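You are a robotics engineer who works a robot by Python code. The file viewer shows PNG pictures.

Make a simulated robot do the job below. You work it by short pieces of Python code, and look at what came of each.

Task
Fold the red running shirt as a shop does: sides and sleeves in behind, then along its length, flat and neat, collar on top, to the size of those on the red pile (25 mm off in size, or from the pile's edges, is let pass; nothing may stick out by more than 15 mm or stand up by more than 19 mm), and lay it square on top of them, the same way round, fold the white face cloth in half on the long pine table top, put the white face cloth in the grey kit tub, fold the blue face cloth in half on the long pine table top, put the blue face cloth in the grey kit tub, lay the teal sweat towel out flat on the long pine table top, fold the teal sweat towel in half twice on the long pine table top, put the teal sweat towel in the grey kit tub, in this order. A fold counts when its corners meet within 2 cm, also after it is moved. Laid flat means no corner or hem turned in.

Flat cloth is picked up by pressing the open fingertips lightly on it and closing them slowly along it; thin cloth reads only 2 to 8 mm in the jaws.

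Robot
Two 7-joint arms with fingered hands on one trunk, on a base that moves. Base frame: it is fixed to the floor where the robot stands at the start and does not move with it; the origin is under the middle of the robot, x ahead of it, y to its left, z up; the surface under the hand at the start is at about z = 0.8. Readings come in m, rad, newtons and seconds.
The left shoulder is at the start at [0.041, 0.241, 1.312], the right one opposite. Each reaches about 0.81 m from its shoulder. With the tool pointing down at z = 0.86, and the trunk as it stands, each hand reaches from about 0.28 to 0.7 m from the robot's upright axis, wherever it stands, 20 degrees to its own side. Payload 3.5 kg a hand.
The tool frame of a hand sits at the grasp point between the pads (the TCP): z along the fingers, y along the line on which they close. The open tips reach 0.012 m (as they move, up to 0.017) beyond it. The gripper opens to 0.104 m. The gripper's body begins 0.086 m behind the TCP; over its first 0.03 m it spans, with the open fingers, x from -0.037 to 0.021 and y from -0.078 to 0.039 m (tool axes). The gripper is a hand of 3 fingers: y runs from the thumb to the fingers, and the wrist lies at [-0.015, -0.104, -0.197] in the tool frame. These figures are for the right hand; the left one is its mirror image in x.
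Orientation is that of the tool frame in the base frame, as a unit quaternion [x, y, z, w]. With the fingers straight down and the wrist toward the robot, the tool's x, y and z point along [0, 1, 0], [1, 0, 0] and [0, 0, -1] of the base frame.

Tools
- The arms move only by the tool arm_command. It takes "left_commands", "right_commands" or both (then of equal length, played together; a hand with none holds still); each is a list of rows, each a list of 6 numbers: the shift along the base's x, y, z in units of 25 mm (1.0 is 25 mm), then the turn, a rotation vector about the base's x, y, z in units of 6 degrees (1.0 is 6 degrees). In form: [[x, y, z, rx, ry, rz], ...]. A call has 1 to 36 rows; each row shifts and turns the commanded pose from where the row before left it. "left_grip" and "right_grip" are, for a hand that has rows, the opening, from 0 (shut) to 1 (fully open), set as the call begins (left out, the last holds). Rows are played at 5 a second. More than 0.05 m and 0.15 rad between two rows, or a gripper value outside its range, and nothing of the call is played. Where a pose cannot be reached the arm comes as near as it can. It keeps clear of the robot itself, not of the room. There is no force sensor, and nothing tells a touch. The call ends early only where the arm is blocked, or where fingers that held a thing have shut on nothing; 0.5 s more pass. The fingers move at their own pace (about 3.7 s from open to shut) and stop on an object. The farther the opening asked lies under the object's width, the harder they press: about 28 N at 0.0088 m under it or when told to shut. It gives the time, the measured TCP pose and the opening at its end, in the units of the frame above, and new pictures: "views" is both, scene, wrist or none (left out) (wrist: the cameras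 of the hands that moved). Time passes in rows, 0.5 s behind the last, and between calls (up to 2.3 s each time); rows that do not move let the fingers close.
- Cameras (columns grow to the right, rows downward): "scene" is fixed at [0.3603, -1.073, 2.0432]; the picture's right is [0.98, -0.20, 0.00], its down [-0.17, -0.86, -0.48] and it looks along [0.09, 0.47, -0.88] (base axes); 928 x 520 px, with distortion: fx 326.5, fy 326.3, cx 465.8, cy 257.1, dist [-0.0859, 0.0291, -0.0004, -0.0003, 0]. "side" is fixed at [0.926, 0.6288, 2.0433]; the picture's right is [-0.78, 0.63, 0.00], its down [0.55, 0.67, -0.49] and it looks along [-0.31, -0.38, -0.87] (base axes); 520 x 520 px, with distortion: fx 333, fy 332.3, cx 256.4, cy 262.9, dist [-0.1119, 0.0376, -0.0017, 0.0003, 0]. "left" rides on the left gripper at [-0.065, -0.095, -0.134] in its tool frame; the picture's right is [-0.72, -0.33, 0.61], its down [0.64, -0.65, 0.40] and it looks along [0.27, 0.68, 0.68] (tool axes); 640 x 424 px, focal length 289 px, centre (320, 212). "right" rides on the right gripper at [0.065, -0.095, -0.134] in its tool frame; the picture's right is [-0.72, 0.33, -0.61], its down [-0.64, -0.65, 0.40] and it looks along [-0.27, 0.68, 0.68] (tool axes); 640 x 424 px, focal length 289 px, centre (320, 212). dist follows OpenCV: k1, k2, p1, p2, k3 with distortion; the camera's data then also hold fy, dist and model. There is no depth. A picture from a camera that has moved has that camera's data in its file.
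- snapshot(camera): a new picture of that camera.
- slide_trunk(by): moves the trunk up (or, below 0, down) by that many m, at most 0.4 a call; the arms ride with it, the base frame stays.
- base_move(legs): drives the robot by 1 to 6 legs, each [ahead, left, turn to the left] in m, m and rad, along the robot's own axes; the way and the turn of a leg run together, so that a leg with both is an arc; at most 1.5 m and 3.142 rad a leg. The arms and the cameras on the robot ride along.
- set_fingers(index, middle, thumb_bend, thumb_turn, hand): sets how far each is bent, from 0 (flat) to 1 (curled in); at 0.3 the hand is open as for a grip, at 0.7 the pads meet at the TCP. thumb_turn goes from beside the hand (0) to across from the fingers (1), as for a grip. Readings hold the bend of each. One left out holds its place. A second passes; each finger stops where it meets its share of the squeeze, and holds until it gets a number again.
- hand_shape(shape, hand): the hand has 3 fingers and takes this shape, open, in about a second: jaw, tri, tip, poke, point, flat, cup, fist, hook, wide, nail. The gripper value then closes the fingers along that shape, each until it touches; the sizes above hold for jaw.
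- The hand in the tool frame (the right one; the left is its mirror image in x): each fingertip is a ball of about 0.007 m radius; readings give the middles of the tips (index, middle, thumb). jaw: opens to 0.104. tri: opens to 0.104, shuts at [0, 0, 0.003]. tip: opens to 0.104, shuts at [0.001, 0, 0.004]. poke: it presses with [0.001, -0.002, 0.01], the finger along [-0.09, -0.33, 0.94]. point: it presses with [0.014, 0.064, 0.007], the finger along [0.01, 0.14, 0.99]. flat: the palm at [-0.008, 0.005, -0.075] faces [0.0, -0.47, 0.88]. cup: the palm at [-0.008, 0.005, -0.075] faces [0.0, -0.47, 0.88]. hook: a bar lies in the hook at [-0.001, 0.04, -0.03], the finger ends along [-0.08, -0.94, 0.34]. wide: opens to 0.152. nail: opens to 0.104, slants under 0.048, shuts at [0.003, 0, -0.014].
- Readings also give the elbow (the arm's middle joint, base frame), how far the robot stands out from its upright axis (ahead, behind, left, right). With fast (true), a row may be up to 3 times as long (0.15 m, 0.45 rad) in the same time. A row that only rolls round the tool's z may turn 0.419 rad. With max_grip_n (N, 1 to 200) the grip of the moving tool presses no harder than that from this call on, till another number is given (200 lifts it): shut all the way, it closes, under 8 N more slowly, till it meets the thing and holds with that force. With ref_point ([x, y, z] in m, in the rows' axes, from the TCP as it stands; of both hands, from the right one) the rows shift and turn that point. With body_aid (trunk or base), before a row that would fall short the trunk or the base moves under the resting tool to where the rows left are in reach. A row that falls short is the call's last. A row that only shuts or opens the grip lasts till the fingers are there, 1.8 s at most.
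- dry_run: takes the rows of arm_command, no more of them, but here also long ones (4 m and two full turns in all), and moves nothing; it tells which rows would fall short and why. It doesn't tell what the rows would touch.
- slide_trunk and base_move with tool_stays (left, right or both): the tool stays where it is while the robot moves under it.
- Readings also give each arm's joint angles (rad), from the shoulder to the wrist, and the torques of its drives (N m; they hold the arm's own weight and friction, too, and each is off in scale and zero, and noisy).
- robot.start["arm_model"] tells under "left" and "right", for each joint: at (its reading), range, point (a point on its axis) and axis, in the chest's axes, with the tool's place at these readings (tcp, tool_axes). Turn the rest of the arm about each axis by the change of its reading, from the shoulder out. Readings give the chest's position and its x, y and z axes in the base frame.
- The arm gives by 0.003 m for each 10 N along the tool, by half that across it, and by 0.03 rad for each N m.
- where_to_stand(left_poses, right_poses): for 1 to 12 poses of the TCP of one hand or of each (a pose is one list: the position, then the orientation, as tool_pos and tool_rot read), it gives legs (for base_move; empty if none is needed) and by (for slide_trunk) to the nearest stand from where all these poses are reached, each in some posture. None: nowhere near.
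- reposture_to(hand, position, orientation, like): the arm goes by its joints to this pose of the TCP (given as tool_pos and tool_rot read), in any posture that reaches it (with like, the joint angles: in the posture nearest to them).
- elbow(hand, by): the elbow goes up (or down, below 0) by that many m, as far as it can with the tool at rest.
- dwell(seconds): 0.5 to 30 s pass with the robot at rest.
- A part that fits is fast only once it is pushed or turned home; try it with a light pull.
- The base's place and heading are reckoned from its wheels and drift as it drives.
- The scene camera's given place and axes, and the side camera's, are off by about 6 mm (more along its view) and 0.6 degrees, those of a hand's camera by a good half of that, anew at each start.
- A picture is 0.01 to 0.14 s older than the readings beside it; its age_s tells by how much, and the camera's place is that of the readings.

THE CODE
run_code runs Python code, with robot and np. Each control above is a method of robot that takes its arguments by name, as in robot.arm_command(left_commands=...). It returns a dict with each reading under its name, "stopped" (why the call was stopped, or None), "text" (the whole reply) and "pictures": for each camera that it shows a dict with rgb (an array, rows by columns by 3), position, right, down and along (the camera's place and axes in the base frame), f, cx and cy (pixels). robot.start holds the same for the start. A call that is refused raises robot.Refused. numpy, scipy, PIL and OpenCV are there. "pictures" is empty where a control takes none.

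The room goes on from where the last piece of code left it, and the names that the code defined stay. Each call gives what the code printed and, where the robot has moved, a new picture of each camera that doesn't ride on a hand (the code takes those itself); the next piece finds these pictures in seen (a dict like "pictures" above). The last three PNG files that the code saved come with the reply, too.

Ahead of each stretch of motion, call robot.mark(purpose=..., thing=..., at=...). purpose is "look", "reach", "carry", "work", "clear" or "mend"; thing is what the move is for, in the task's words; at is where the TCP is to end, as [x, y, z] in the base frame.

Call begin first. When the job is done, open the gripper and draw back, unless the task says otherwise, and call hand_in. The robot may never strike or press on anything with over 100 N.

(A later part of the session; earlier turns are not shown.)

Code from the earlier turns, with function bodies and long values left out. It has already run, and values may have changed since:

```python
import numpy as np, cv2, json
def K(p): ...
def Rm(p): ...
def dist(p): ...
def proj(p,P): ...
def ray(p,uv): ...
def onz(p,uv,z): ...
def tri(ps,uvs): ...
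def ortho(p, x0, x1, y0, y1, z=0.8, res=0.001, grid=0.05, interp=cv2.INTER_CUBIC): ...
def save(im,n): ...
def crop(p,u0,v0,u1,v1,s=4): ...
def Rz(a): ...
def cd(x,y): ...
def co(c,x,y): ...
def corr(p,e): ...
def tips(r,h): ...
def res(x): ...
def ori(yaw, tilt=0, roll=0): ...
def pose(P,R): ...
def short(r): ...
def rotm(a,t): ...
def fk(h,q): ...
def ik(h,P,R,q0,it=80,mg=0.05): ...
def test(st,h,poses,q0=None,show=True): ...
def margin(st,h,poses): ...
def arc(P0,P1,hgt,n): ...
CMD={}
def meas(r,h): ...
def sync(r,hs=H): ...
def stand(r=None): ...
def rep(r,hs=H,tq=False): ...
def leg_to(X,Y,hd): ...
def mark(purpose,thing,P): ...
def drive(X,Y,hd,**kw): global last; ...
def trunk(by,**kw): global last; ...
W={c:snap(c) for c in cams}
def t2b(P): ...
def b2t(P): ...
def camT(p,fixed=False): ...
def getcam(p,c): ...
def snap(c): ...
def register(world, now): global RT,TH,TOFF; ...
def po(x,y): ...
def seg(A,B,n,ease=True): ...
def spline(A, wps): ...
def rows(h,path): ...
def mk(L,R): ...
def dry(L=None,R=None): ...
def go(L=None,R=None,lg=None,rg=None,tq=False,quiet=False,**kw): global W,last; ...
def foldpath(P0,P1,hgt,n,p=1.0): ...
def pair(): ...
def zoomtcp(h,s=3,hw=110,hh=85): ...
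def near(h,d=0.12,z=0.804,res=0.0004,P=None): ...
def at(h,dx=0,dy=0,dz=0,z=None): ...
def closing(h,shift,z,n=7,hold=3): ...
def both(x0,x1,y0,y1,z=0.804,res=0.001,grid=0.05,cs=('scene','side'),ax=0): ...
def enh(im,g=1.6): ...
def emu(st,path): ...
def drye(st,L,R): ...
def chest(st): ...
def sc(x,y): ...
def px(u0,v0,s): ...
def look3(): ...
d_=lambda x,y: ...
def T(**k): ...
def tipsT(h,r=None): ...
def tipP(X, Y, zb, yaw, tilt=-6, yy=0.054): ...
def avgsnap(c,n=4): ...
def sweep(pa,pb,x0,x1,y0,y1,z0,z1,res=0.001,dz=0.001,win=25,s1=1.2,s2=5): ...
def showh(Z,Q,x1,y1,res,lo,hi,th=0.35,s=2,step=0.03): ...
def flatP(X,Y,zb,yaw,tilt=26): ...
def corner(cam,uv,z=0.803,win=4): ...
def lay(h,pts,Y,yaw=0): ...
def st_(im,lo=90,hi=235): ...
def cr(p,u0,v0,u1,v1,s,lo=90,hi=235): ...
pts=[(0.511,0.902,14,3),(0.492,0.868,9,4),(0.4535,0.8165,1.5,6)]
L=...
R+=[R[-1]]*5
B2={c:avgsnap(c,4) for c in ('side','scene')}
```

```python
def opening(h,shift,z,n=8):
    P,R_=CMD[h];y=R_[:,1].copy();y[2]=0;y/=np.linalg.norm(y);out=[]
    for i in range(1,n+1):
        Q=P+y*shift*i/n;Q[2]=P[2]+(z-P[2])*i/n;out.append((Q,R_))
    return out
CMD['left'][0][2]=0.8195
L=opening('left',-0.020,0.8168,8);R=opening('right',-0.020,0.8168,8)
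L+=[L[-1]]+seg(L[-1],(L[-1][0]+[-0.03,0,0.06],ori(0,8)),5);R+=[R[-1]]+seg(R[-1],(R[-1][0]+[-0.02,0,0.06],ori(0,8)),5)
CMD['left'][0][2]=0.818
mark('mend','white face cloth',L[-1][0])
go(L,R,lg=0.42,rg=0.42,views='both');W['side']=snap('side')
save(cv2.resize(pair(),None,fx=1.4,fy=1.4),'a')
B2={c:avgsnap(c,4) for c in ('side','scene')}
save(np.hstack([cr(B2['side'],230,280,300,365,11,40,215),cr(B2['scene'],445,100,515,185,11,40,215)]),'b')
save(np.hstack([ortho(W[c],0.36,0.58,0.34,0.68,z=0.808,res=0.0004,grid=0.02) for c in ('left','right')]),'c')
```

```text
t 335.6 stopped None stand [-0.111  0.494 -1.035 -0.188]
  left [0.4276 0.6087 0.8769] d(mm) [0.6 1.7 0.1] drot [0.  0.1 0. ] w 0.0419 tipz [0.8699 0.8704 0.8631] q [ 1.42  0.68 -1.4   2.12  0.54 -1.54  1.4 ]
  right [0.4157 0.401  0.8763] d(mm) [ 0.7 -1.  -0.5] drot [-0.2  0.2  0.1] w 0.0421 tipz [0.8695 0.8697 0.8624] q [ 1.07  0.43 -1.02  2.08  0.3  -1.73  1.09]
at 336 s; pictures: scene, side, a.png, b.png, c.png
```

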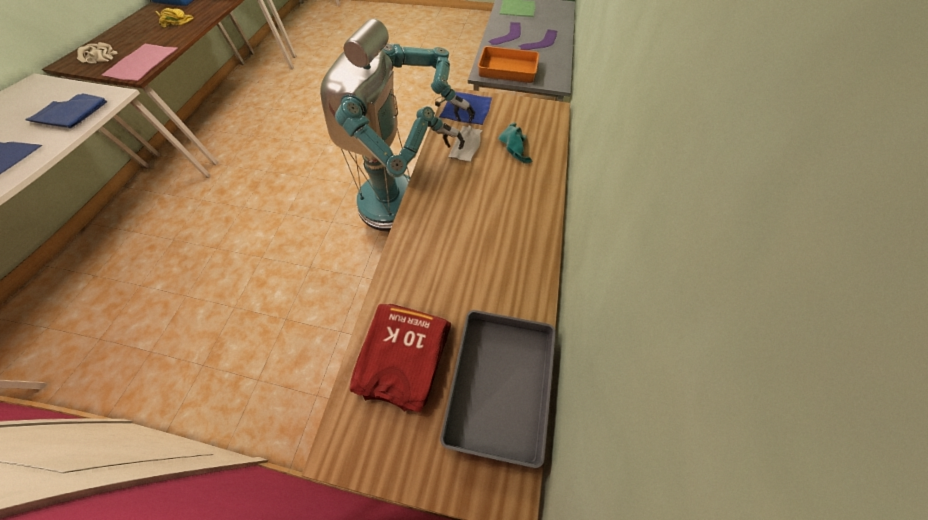

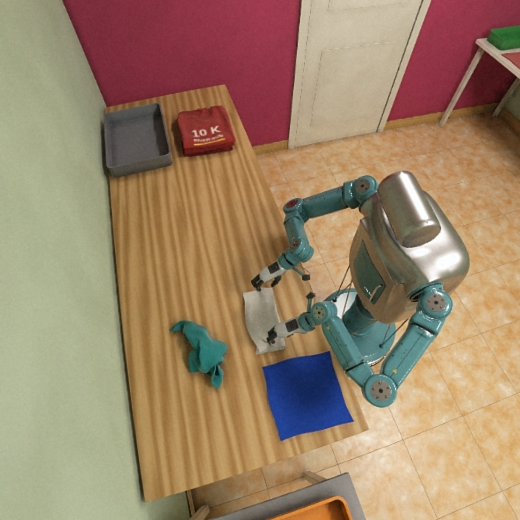

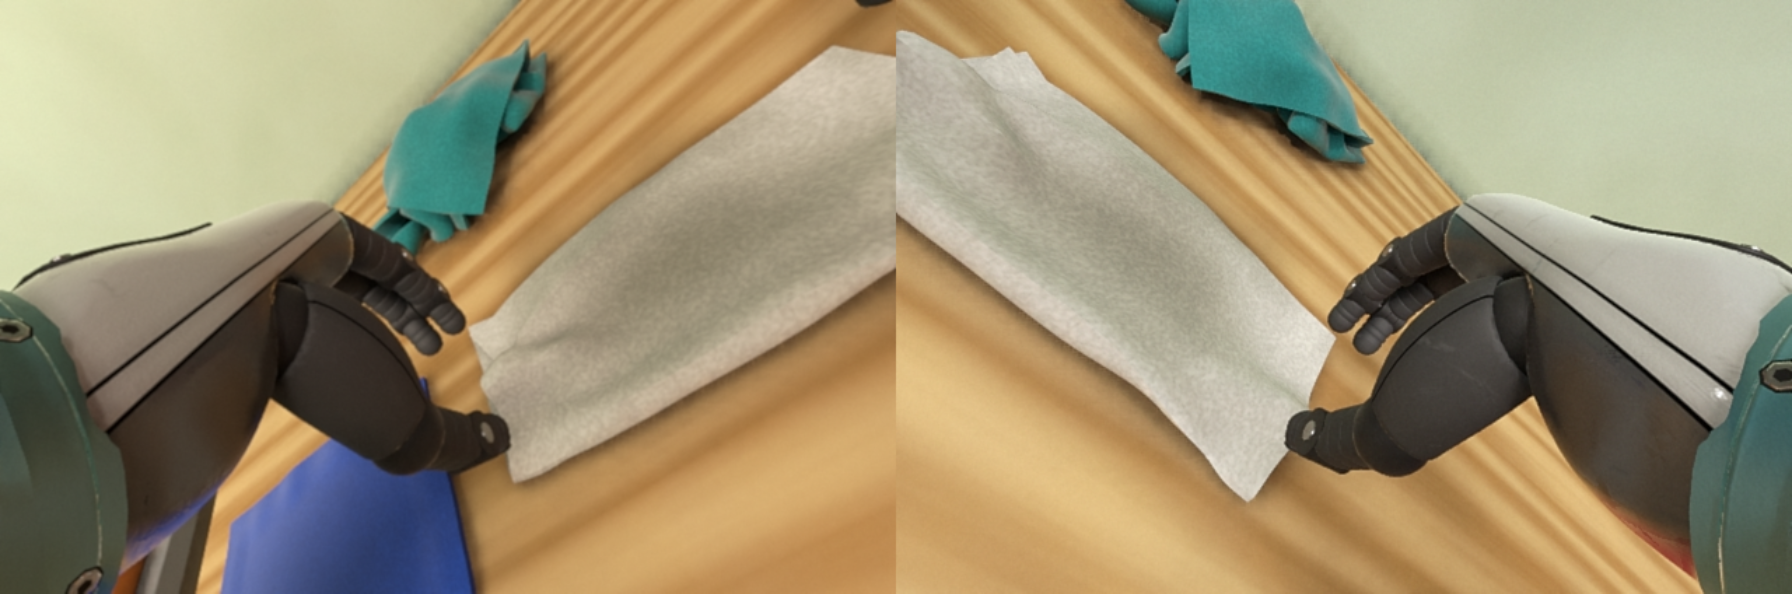

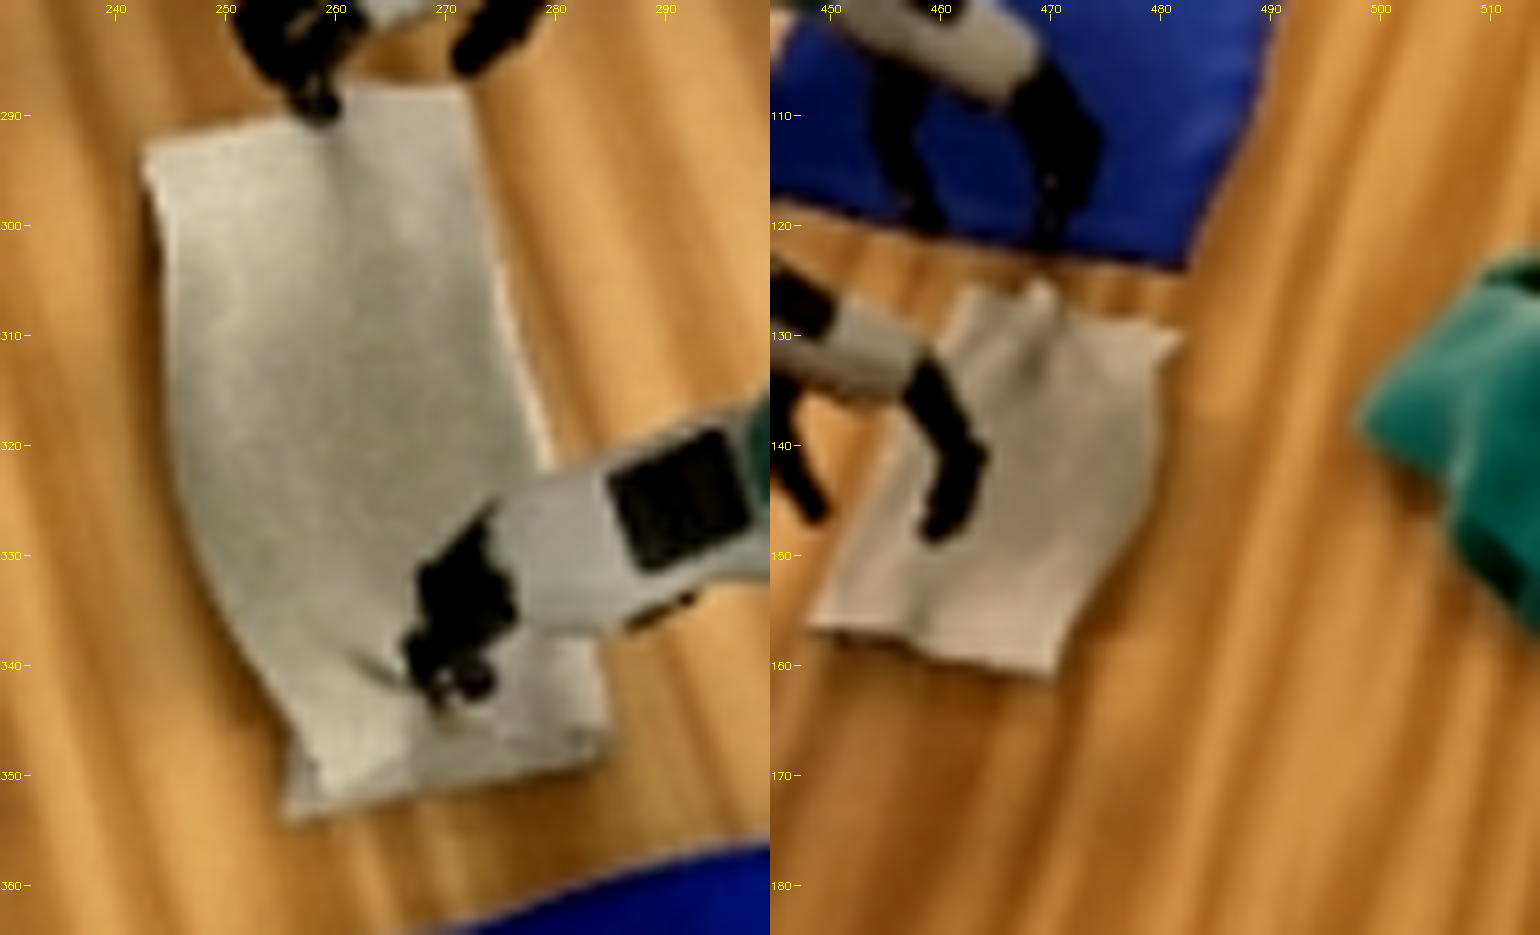

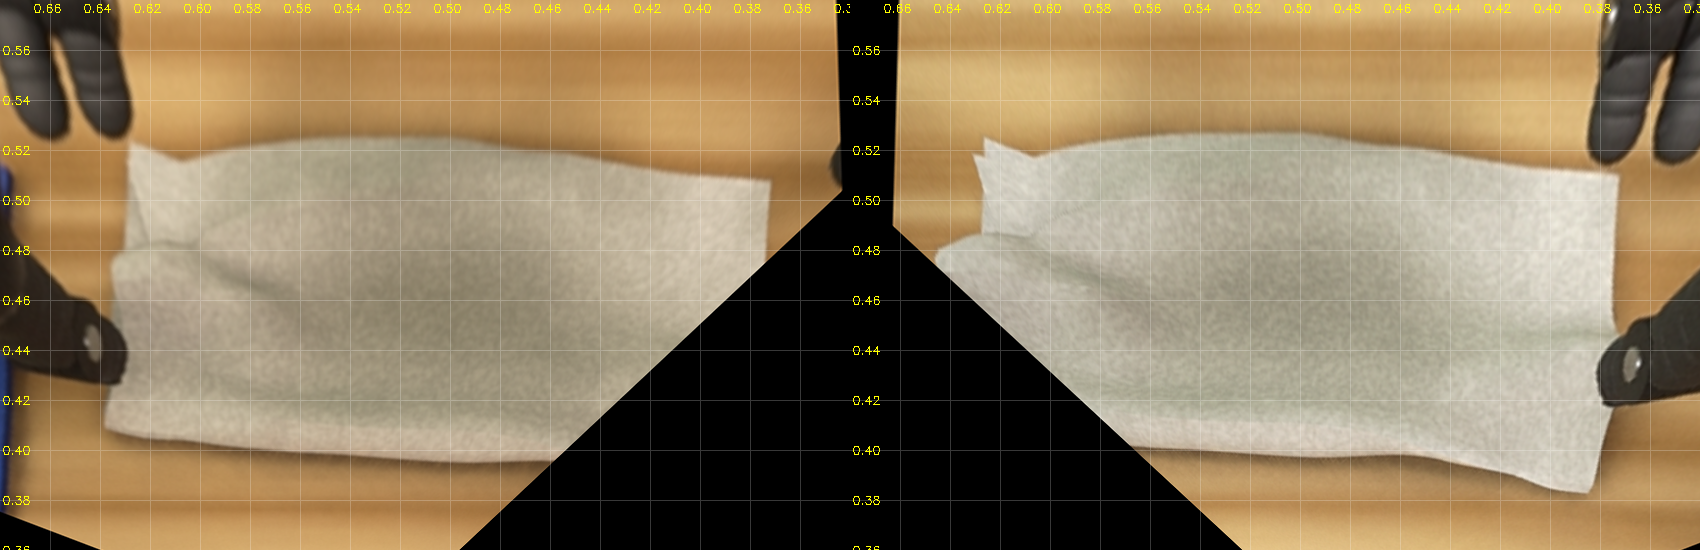

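```python
print(onz(B2['side'],[(284,338),(279.5,321),(275,303),(273.5,296),(272.2,288)],0.812))
PL=np.array([0.420,0.592,0.8135]);PR=np.array([0.409,0.416,0.8138])
RL=ori(-10,7);RR=ori(6,7)
L=spline(CMD['left'],[(PL+[-0.002,0,0.022],RL,3),(PL,RL,3)])
R=spline(CMD['right'],[(PR+[-0.002,0,0.022],RR,3),(PR,RR,3)])
r=dry(L,R)
if 'fall short' not in r['text']:
    mark('reach','white face cloth',PR)
    go(L,R,views='both',tq=True)
    save(cv2.resize(pair(),None,fx=1.4,fy=1.4),'a')
```

```text
[[0.40703027 0.60338739 0.812     ]
 [0.40197783 0.53358321 0.812     ]
 [0.39533526 0.45629485 0.812     ]
 [0.39168472 0.42541188 0.812     ]
 [0.38578973 0.38978618 0.812     ]]
every row is in reach
left fingertips at the last pose, as now bent (base frame): [[0.642, 0.371, 0.813], [0.651, 0.386, 0.813], [0.595, 0.407, 0.807]]
right fingertips at the last pose, as now bent (base frame): [[0.573, 0.229, 0.813], [0.569, 0.213, 0.813], [0.516, 0.239, 0.807]]
t 337.2 stopped None stand [-0.111  0.494 -1.035 -0.188]
  left [0.4208 0.5933 0.8154] d(mm) [0.8 1.3 1.9] drot [-0.1 -0.  -0.2] w 0.0421 tipz [0.808  0.8084 0.8015] q [ 1.33  0.7  -1.49  2.06  0.44 -1.29  1.31]
    tq [13.73, 0.41, 5.1, 1.48, -0.3, 0.15, 0.1] tips [[-0.0064, 0.0296, 0.0041], [0.0105, 0.0294, 0.0036], [-0.0002, -0.0289, 0.0034]] bend [0.53, 0.53, 0.55, 1.0]
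  right [0.4096 0.4155 0.8157] d(mm) [ 0.6 -0.5  1.9] drot [-0.2  0.2 -0.1] w 0.0447 tipz [0.8083 0.8086 0.802 ] q [ 0.97  0.44 -1.09  2.01  0.24 -1.54  1.04]
    tq [8.13, 0.09, 2.62, 1.54, -0.01, 0.15, -0.06] tips [[0.0054, 0.0291, 0.0038], [-0.0108, 0.0289, 0.0036], [-0.0004, -0.0303, 0.0032]] bend [0.53, 0.53, 0.52, 1.0]
at 337 s; pictures: scene, side, a.png
```

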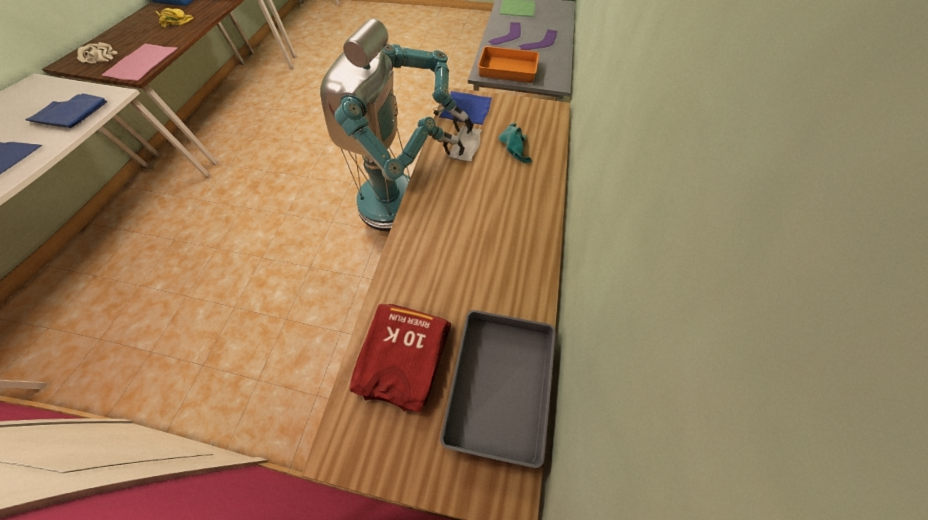

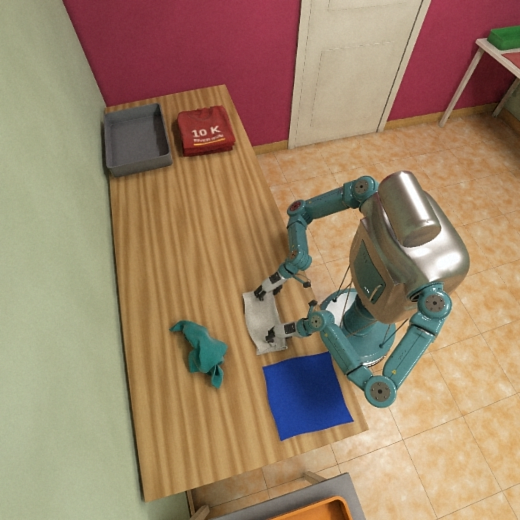

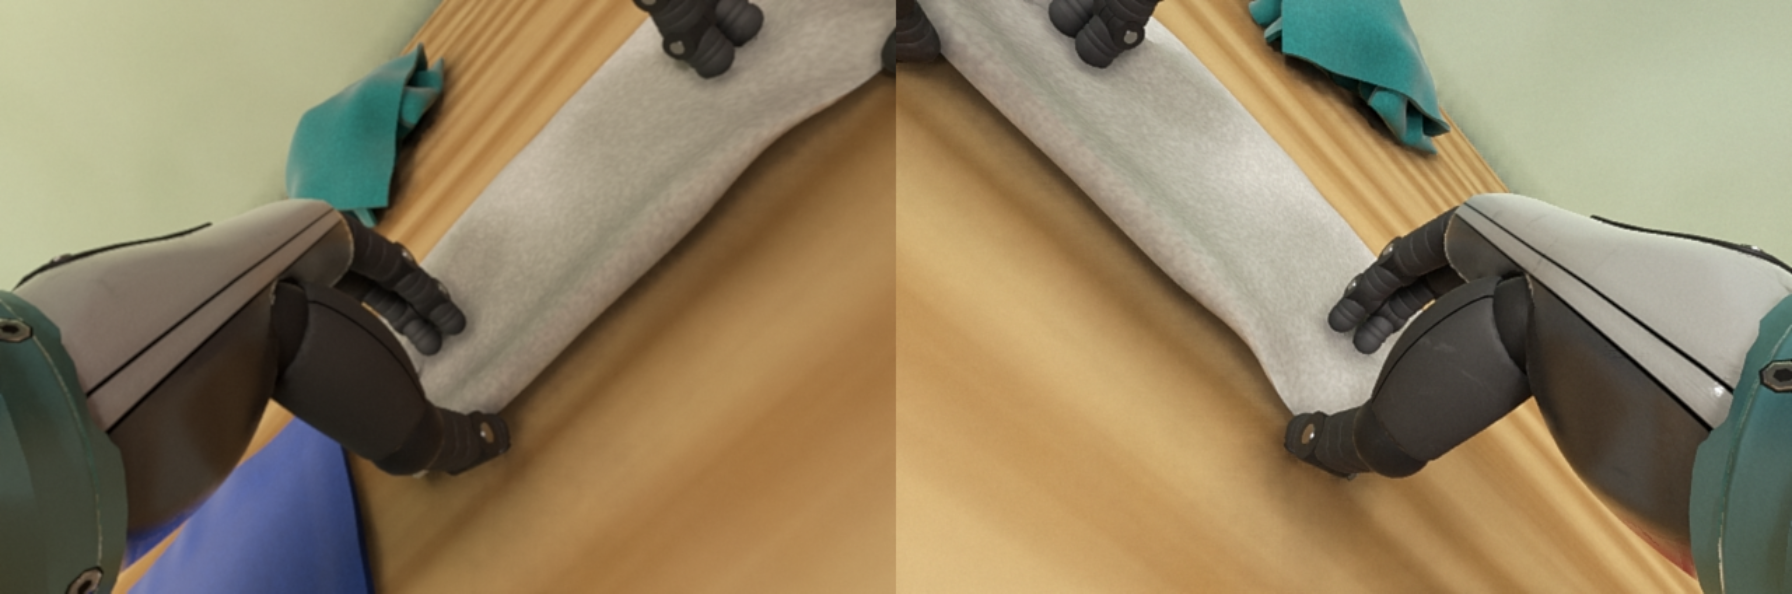

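```python
def scoop(h,yaw,shift=0.020,z=0.8135,n=7,hold=3,t0=7,t1=20):
    P=CMD[h][0];y=np.array([np.cos(np.radians(yaw)),np.sin(np.radians(yaw)),0]);out=[]
    for i in range(1,n+1):
        u=i/n;Q=P+y*shift*u;Q[2]=z;out.append((Q,ori(yaw,t0+(t1-t0)*u*u)))
    return out+[out[-1]]*hold
L=scoop('left',-10,z=0.8133);R=scoop('right',6,z=0.8136)
L+=seg(L[-1],(L[-1][0]+[0.012,0,0.04],ori(-8,20)),4);R+=seg(R[-1],(R[-1][0]+[0.012,0,0.04],ori(5,20)),4)
mark('carry','white face cloth',R[-1][0])
go(L,R,lg=0,rg=0,views='both',tq=True);W['side']=snap('side')
save(cv2.resize(pair(),None,fx=1.4,fy=1.4),'a')
B2={c:avgsnap(c,4) for c in ('side','scene')}
save(np.hstack([cr(B2['side'],230,280,300,365,11,40,215),cr(B2['scene'],445,100,515,185,11,40,215)]),'b')
```

```text
t 340.4 stopped None stand [-0.111  0.494 -1.035 -0.187]
  left [0.4524 0.5898 0.8532] d(mm) [ 0.7  1.2 -0.1] drot [-0.2  0.2 -0.2] w 0.0 tipz [0.8439 0.844  0.8386] q [ 1.31  0.7  -1.47  2.09  0.2  -1.31  1.4 ]
    tq [15.93, 1.29, 6.9, 2.22, -1.08, -0.19, 0.06] tips [[-0.0073, 0.0044, 0.0041], [0.0094, 0.0069, 0.0048], [0.0008, -0.0123, 0.0036]] bend [0.7, 0.69, 0.67, 1.0]
  right [0.4419 0.4181 0.8531] d(mm) [ 1.1 -0.  -0.5] drot [-0.1  0.2  0.2] w 0.0 tipz [0.8432 0.8428 0.8379] q [ 0.98  0.46 -1.1   2.04  0.04 -1.46  1.09]
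    tq [10.26, 0.11, 4.37, 3.36, -0.79, 0.12, -0.02] tips [[0.0061, 0.0028, 0.0041], [-0.0115, 0.002, 0.0042], [0.0021, -0.015, 0.0033]] bend [0.7, 0.71, 0.63, 1.0]
at 340 s; pictures: scene, side, a.png, b.png
```

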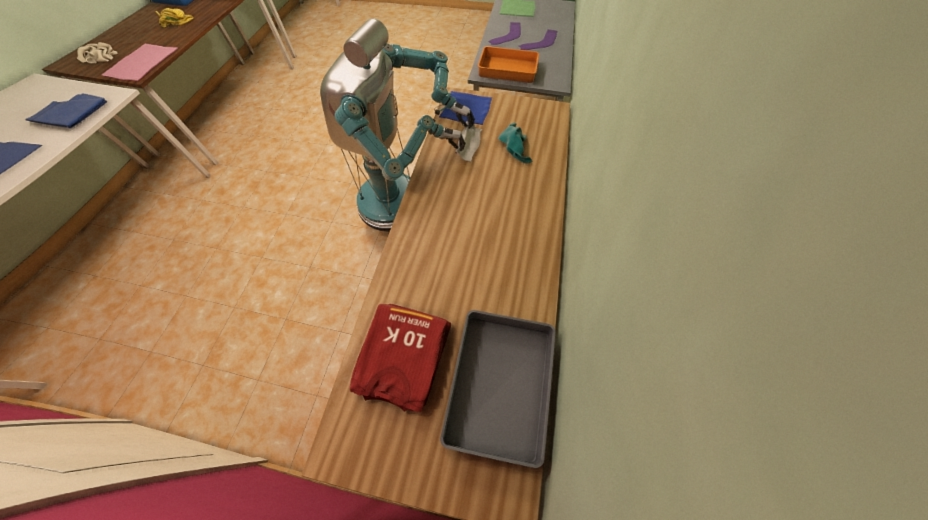

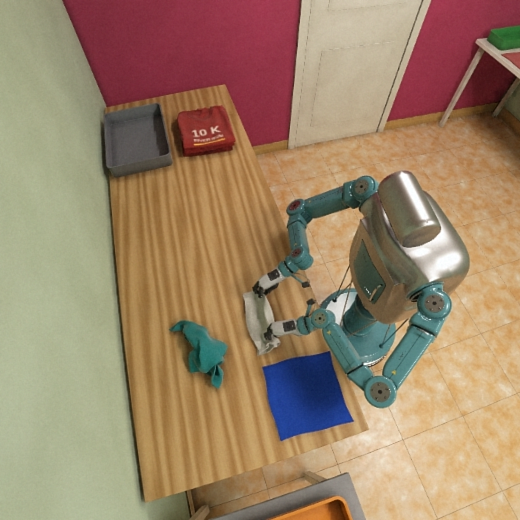

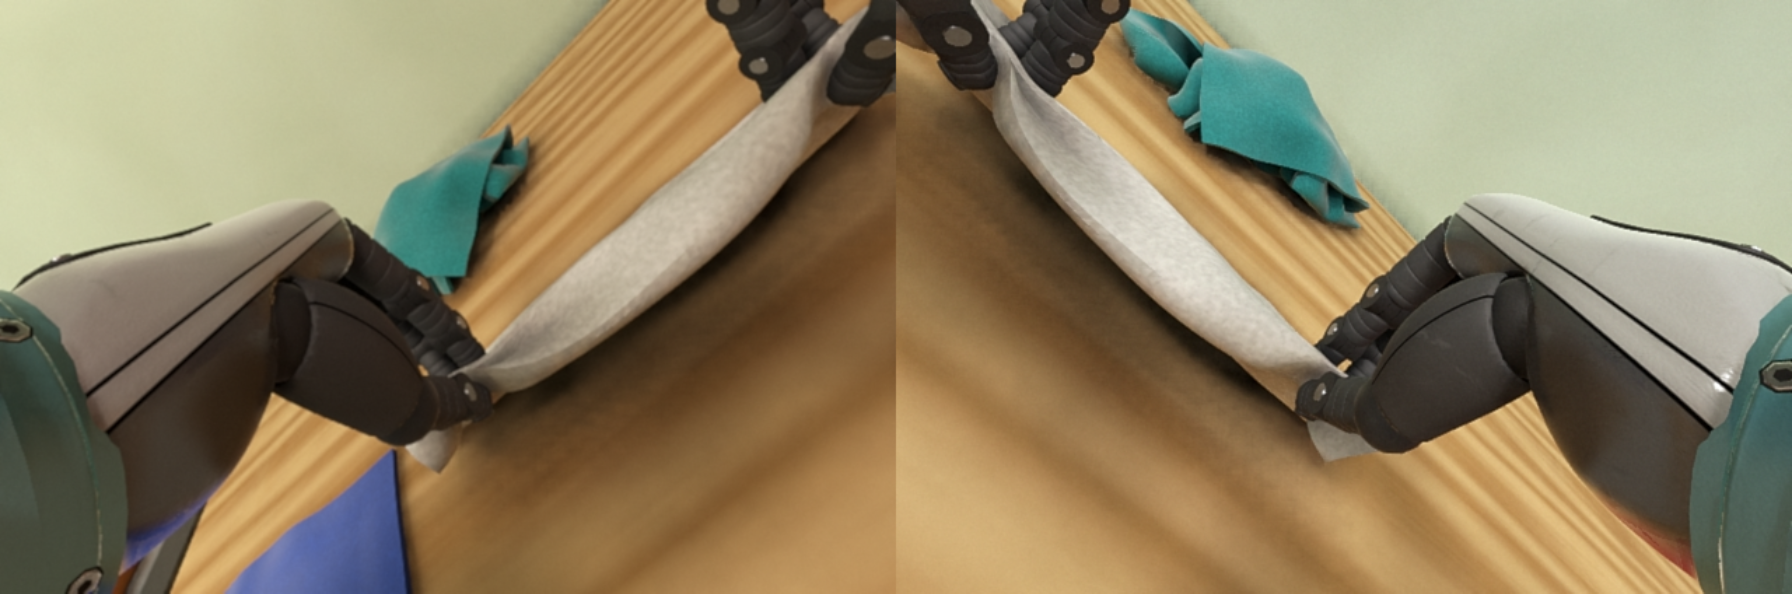

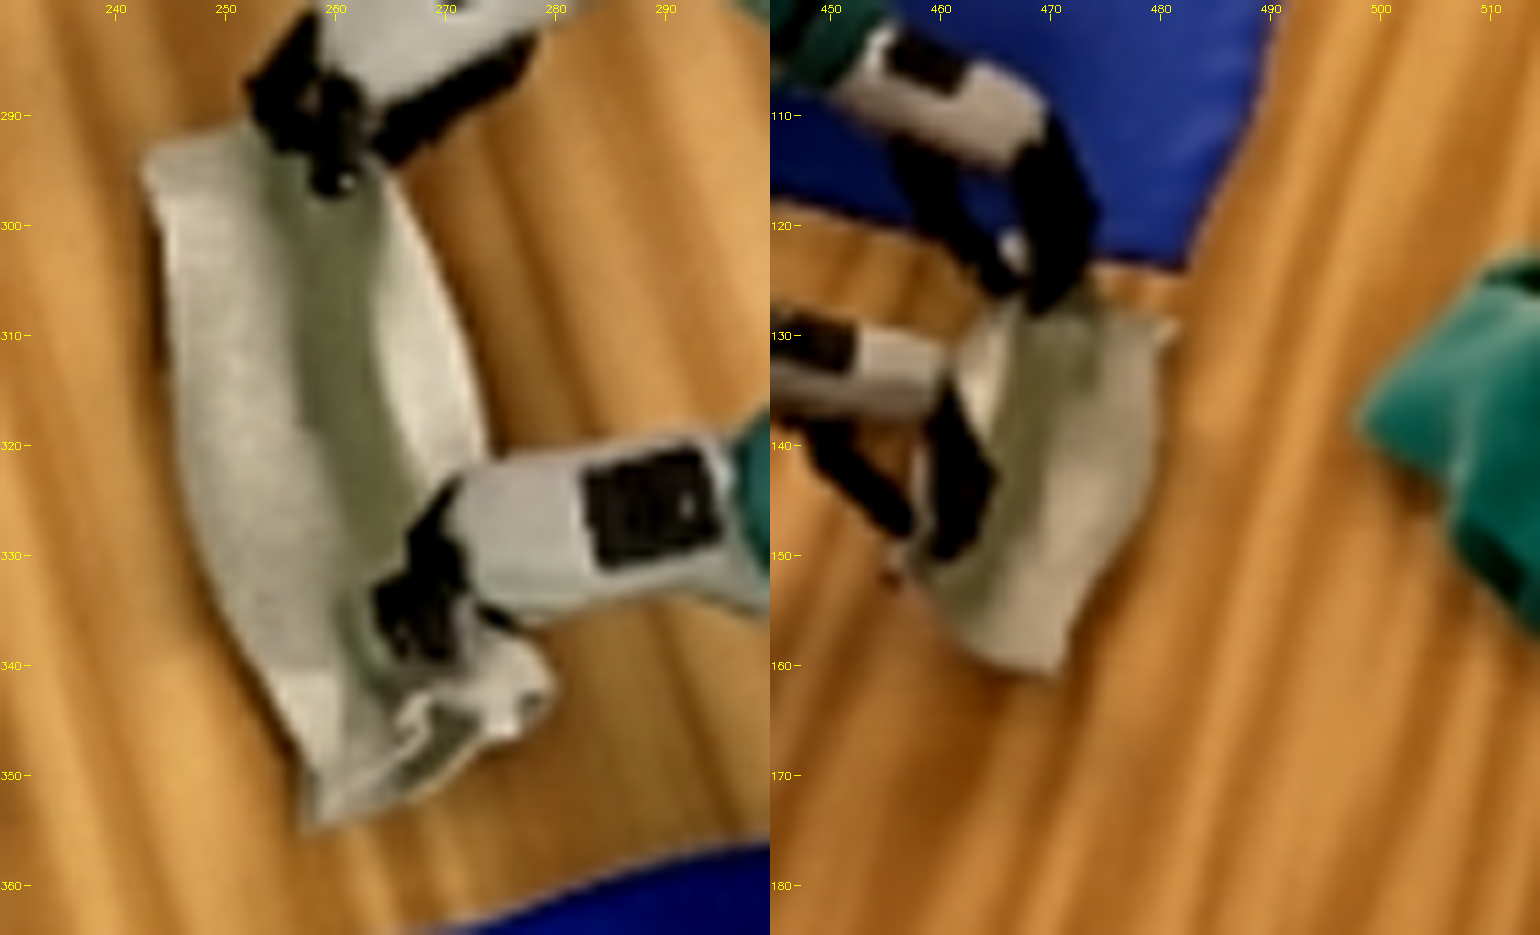

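```python
def lay2(pts,YL,YR,yl=-8,yr=6):
    return lay('left',pts,YL,yl),lay('right',pts,YR,yr)
L=spline(CMD['left'],[(np.array([0.50,0.588,0.925]),ori(-6,24),4),(np.array([0.60,0.582,1.02]),ori(-5,32),7)])
R=spline(CMD['right'],[(np.array([0.495,0.415,0.925]),ori(6,24),4),(np.array([0.60,0.409,1.02]),ori(7,32),7)])
r=dry(L,R)
if 'fall short' not in r['text']:
    mark('carry','white face cloth',R[-1][0])
    go(L,R,views='both');W['side']=snap('side')
    save(cv2.resize(pair(),None,fx=1.4,fy=1.4),'a')
    B2={c:avgsnap(c,4) for c in ('side','scene')}
    save(np.hstack([cr(B2['side'],195,275,265,360,11,40,215),cr(B2['scene'],465,90,535,175,11,40,215)]),'b')
```

```text
every row is in reach
left fingertips at the last pose, as now bent (base frame): [[0.786, 0.307, 1.019], [0.795, 0.32, 1.019], [0.775, 0.321, 1.011]]
right fingertips at the last pose, as now bent (base frame): [[0.724, 0.159, 1.018], [0.719, 0.141, 1.017], [0.708, 0.159, 1.009]]
t 343.0 stopped None stand [-0.111  0.494 -1.035 -0.187]
  left [0.6008 0.5821 1.0202] d(mm) [0.8 0.1 0.2] drot [-0.1  0.2  0. ] w 0.0 tipz [1.0118 1.0121 1.0037] q [ 1.61  0.51 -1.32  1.64  0.38 -1.15  1.18]
  right [0.6004 0.4084 1.0196] d(mm) [ 0.4 -0.6 -0.4] drot [-0.1  0.3  0. ] w 0.0 tipz [1.012  1.0104 1.0019] q [ 1.37  0.33 -0.95  1.57  0.26 -1.18  0.84]
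at 345 s; pictures: scene, side, a.png, b.png
```

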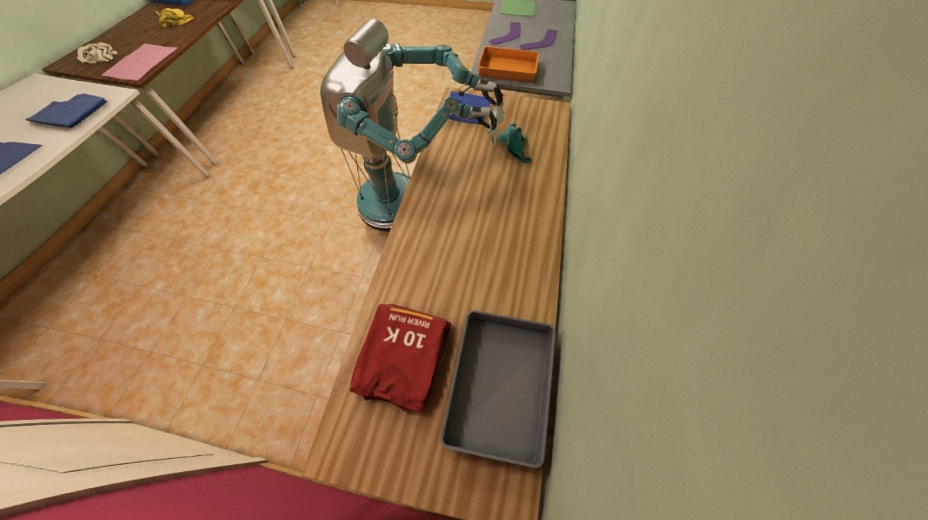

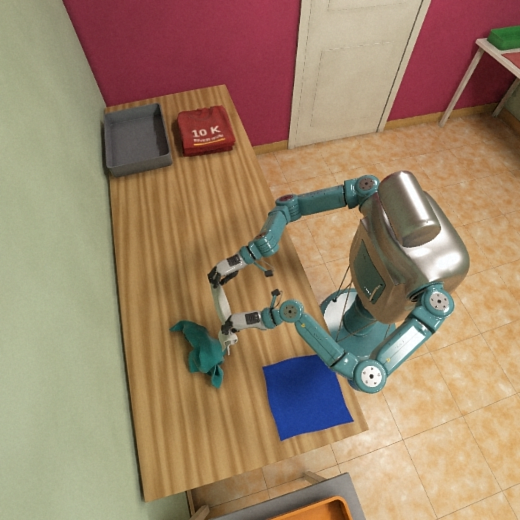

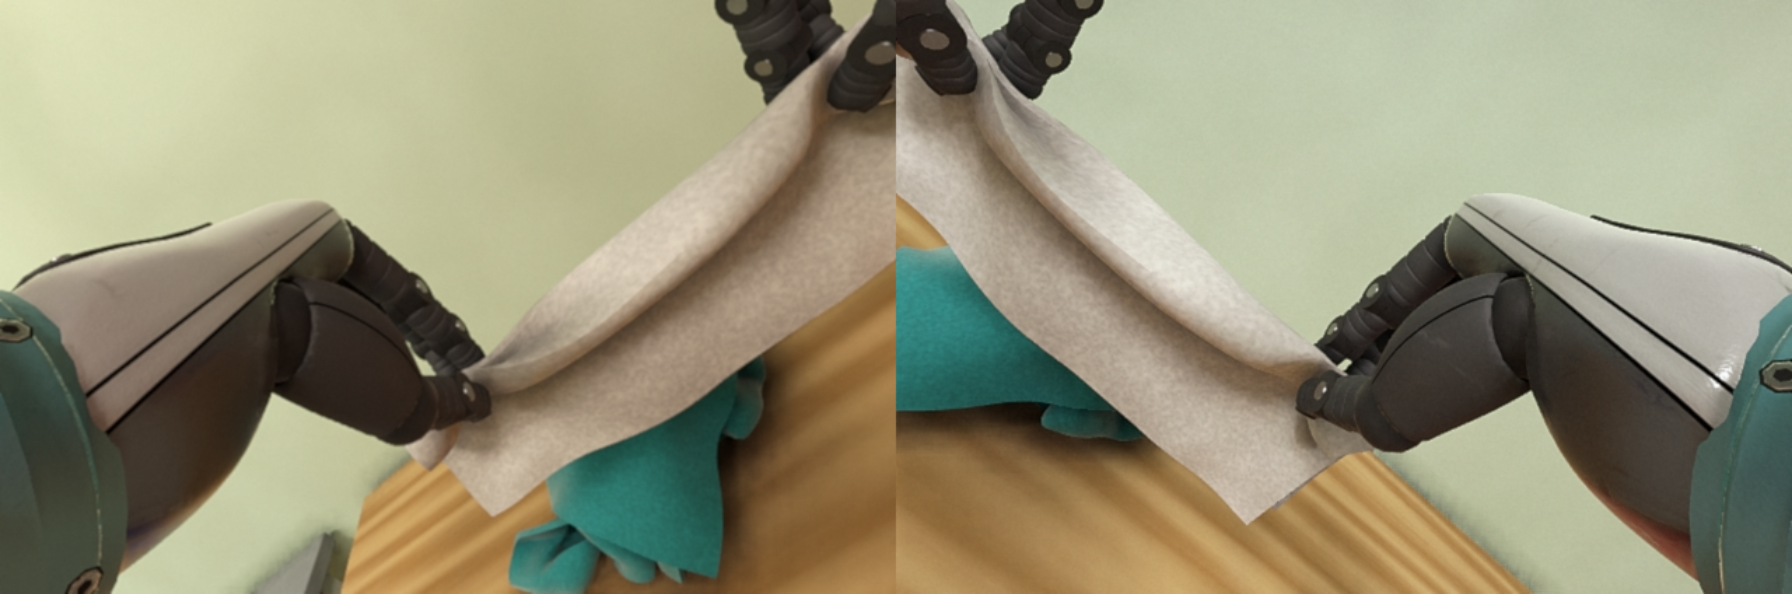

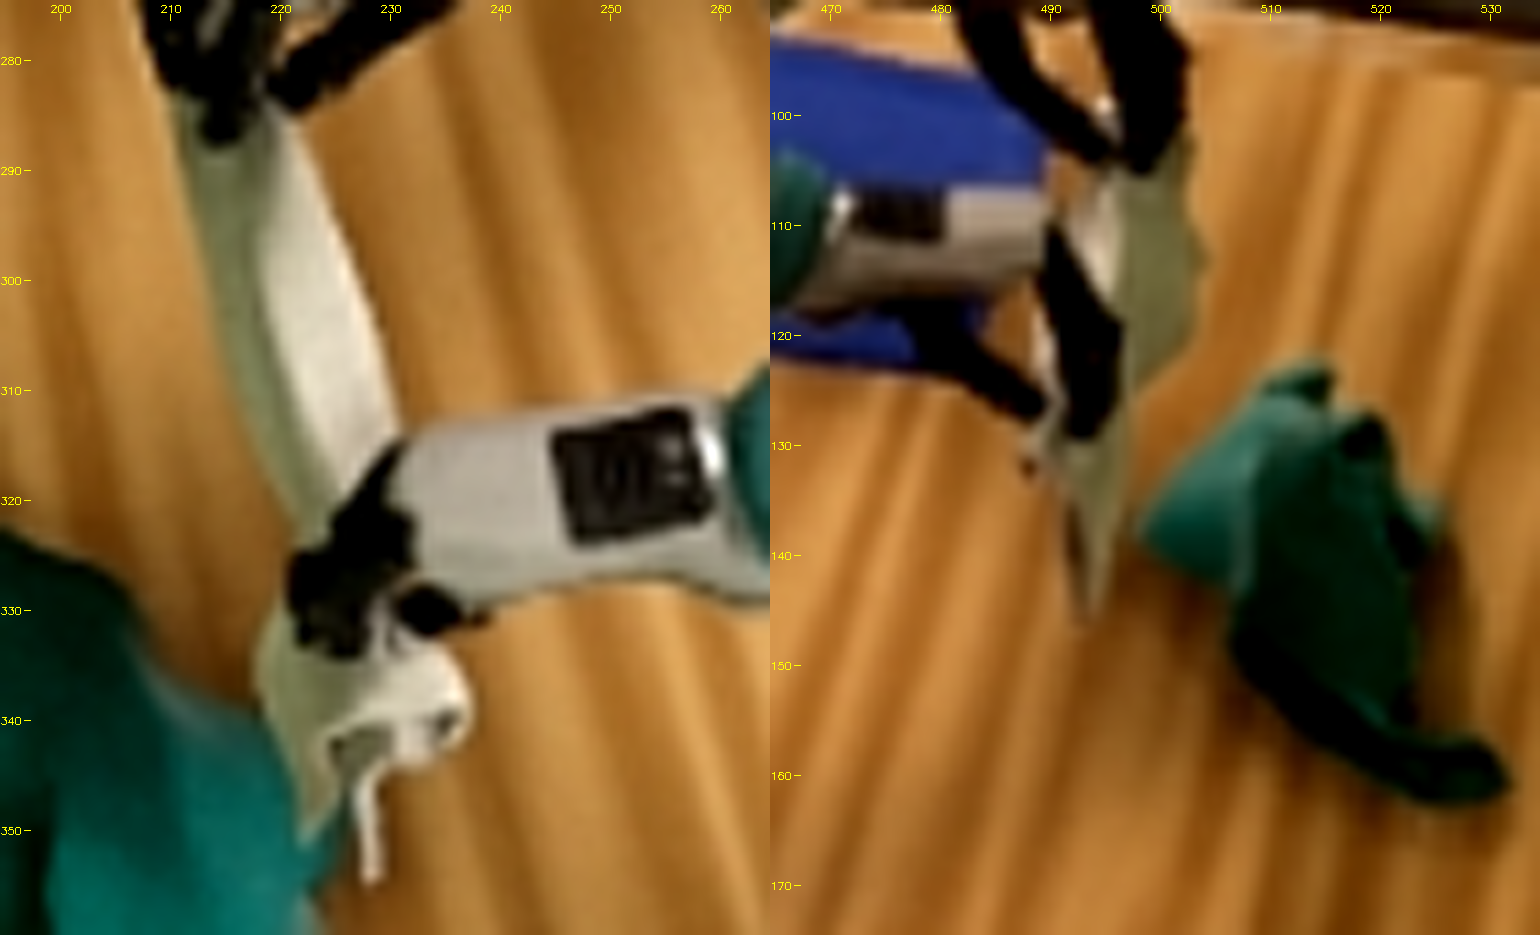

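```python
mark('carry','white face cloth',[0.77,-0.71,1.02])
drive(0.05,-0.625,0)
for c in ('scene','side','left','right'): W[c]=snap(c)
save(cv2.resize(pair(),None,fx=1.4,fy=1.4),'a')
save(np.hstack([ortho(W[c],0.6,1.05,-0.95,-0.40,z=0.876,res=0.0007,grid=0.02) for c in ('left','right')]),'b')
save(both(0.6,1.05,-0.95,-0.40,z=0.876,res=0.0007,grid=0.02,ax=1),'c')
```

```text
t 351.1 stopped None stand [ 0.046 -0.673 -0.749 -0.187]
  left [ 0.7556 -0.5791  1.0201] d(mm) [0. 0. 0.] drot [0. 0. 0.] w 0.0 tipz [1.0118 1.012  1.0035] q [ 1.61  0.51 -1.32  1.64  0.38 -1.15  1.18]
  right [ 0.7573 -0.753   1.0194] d(mm) [0. 0. 0.] drot [0. 0. 0.] w 0.0 tipz [1.0104 1.0102 1.0017] q [ 1.37  0.33 -0.95  1.57  0.26 -1.18  0.84]
at 352 s; pictures: scene, side, a.png, b.png, c.png
```

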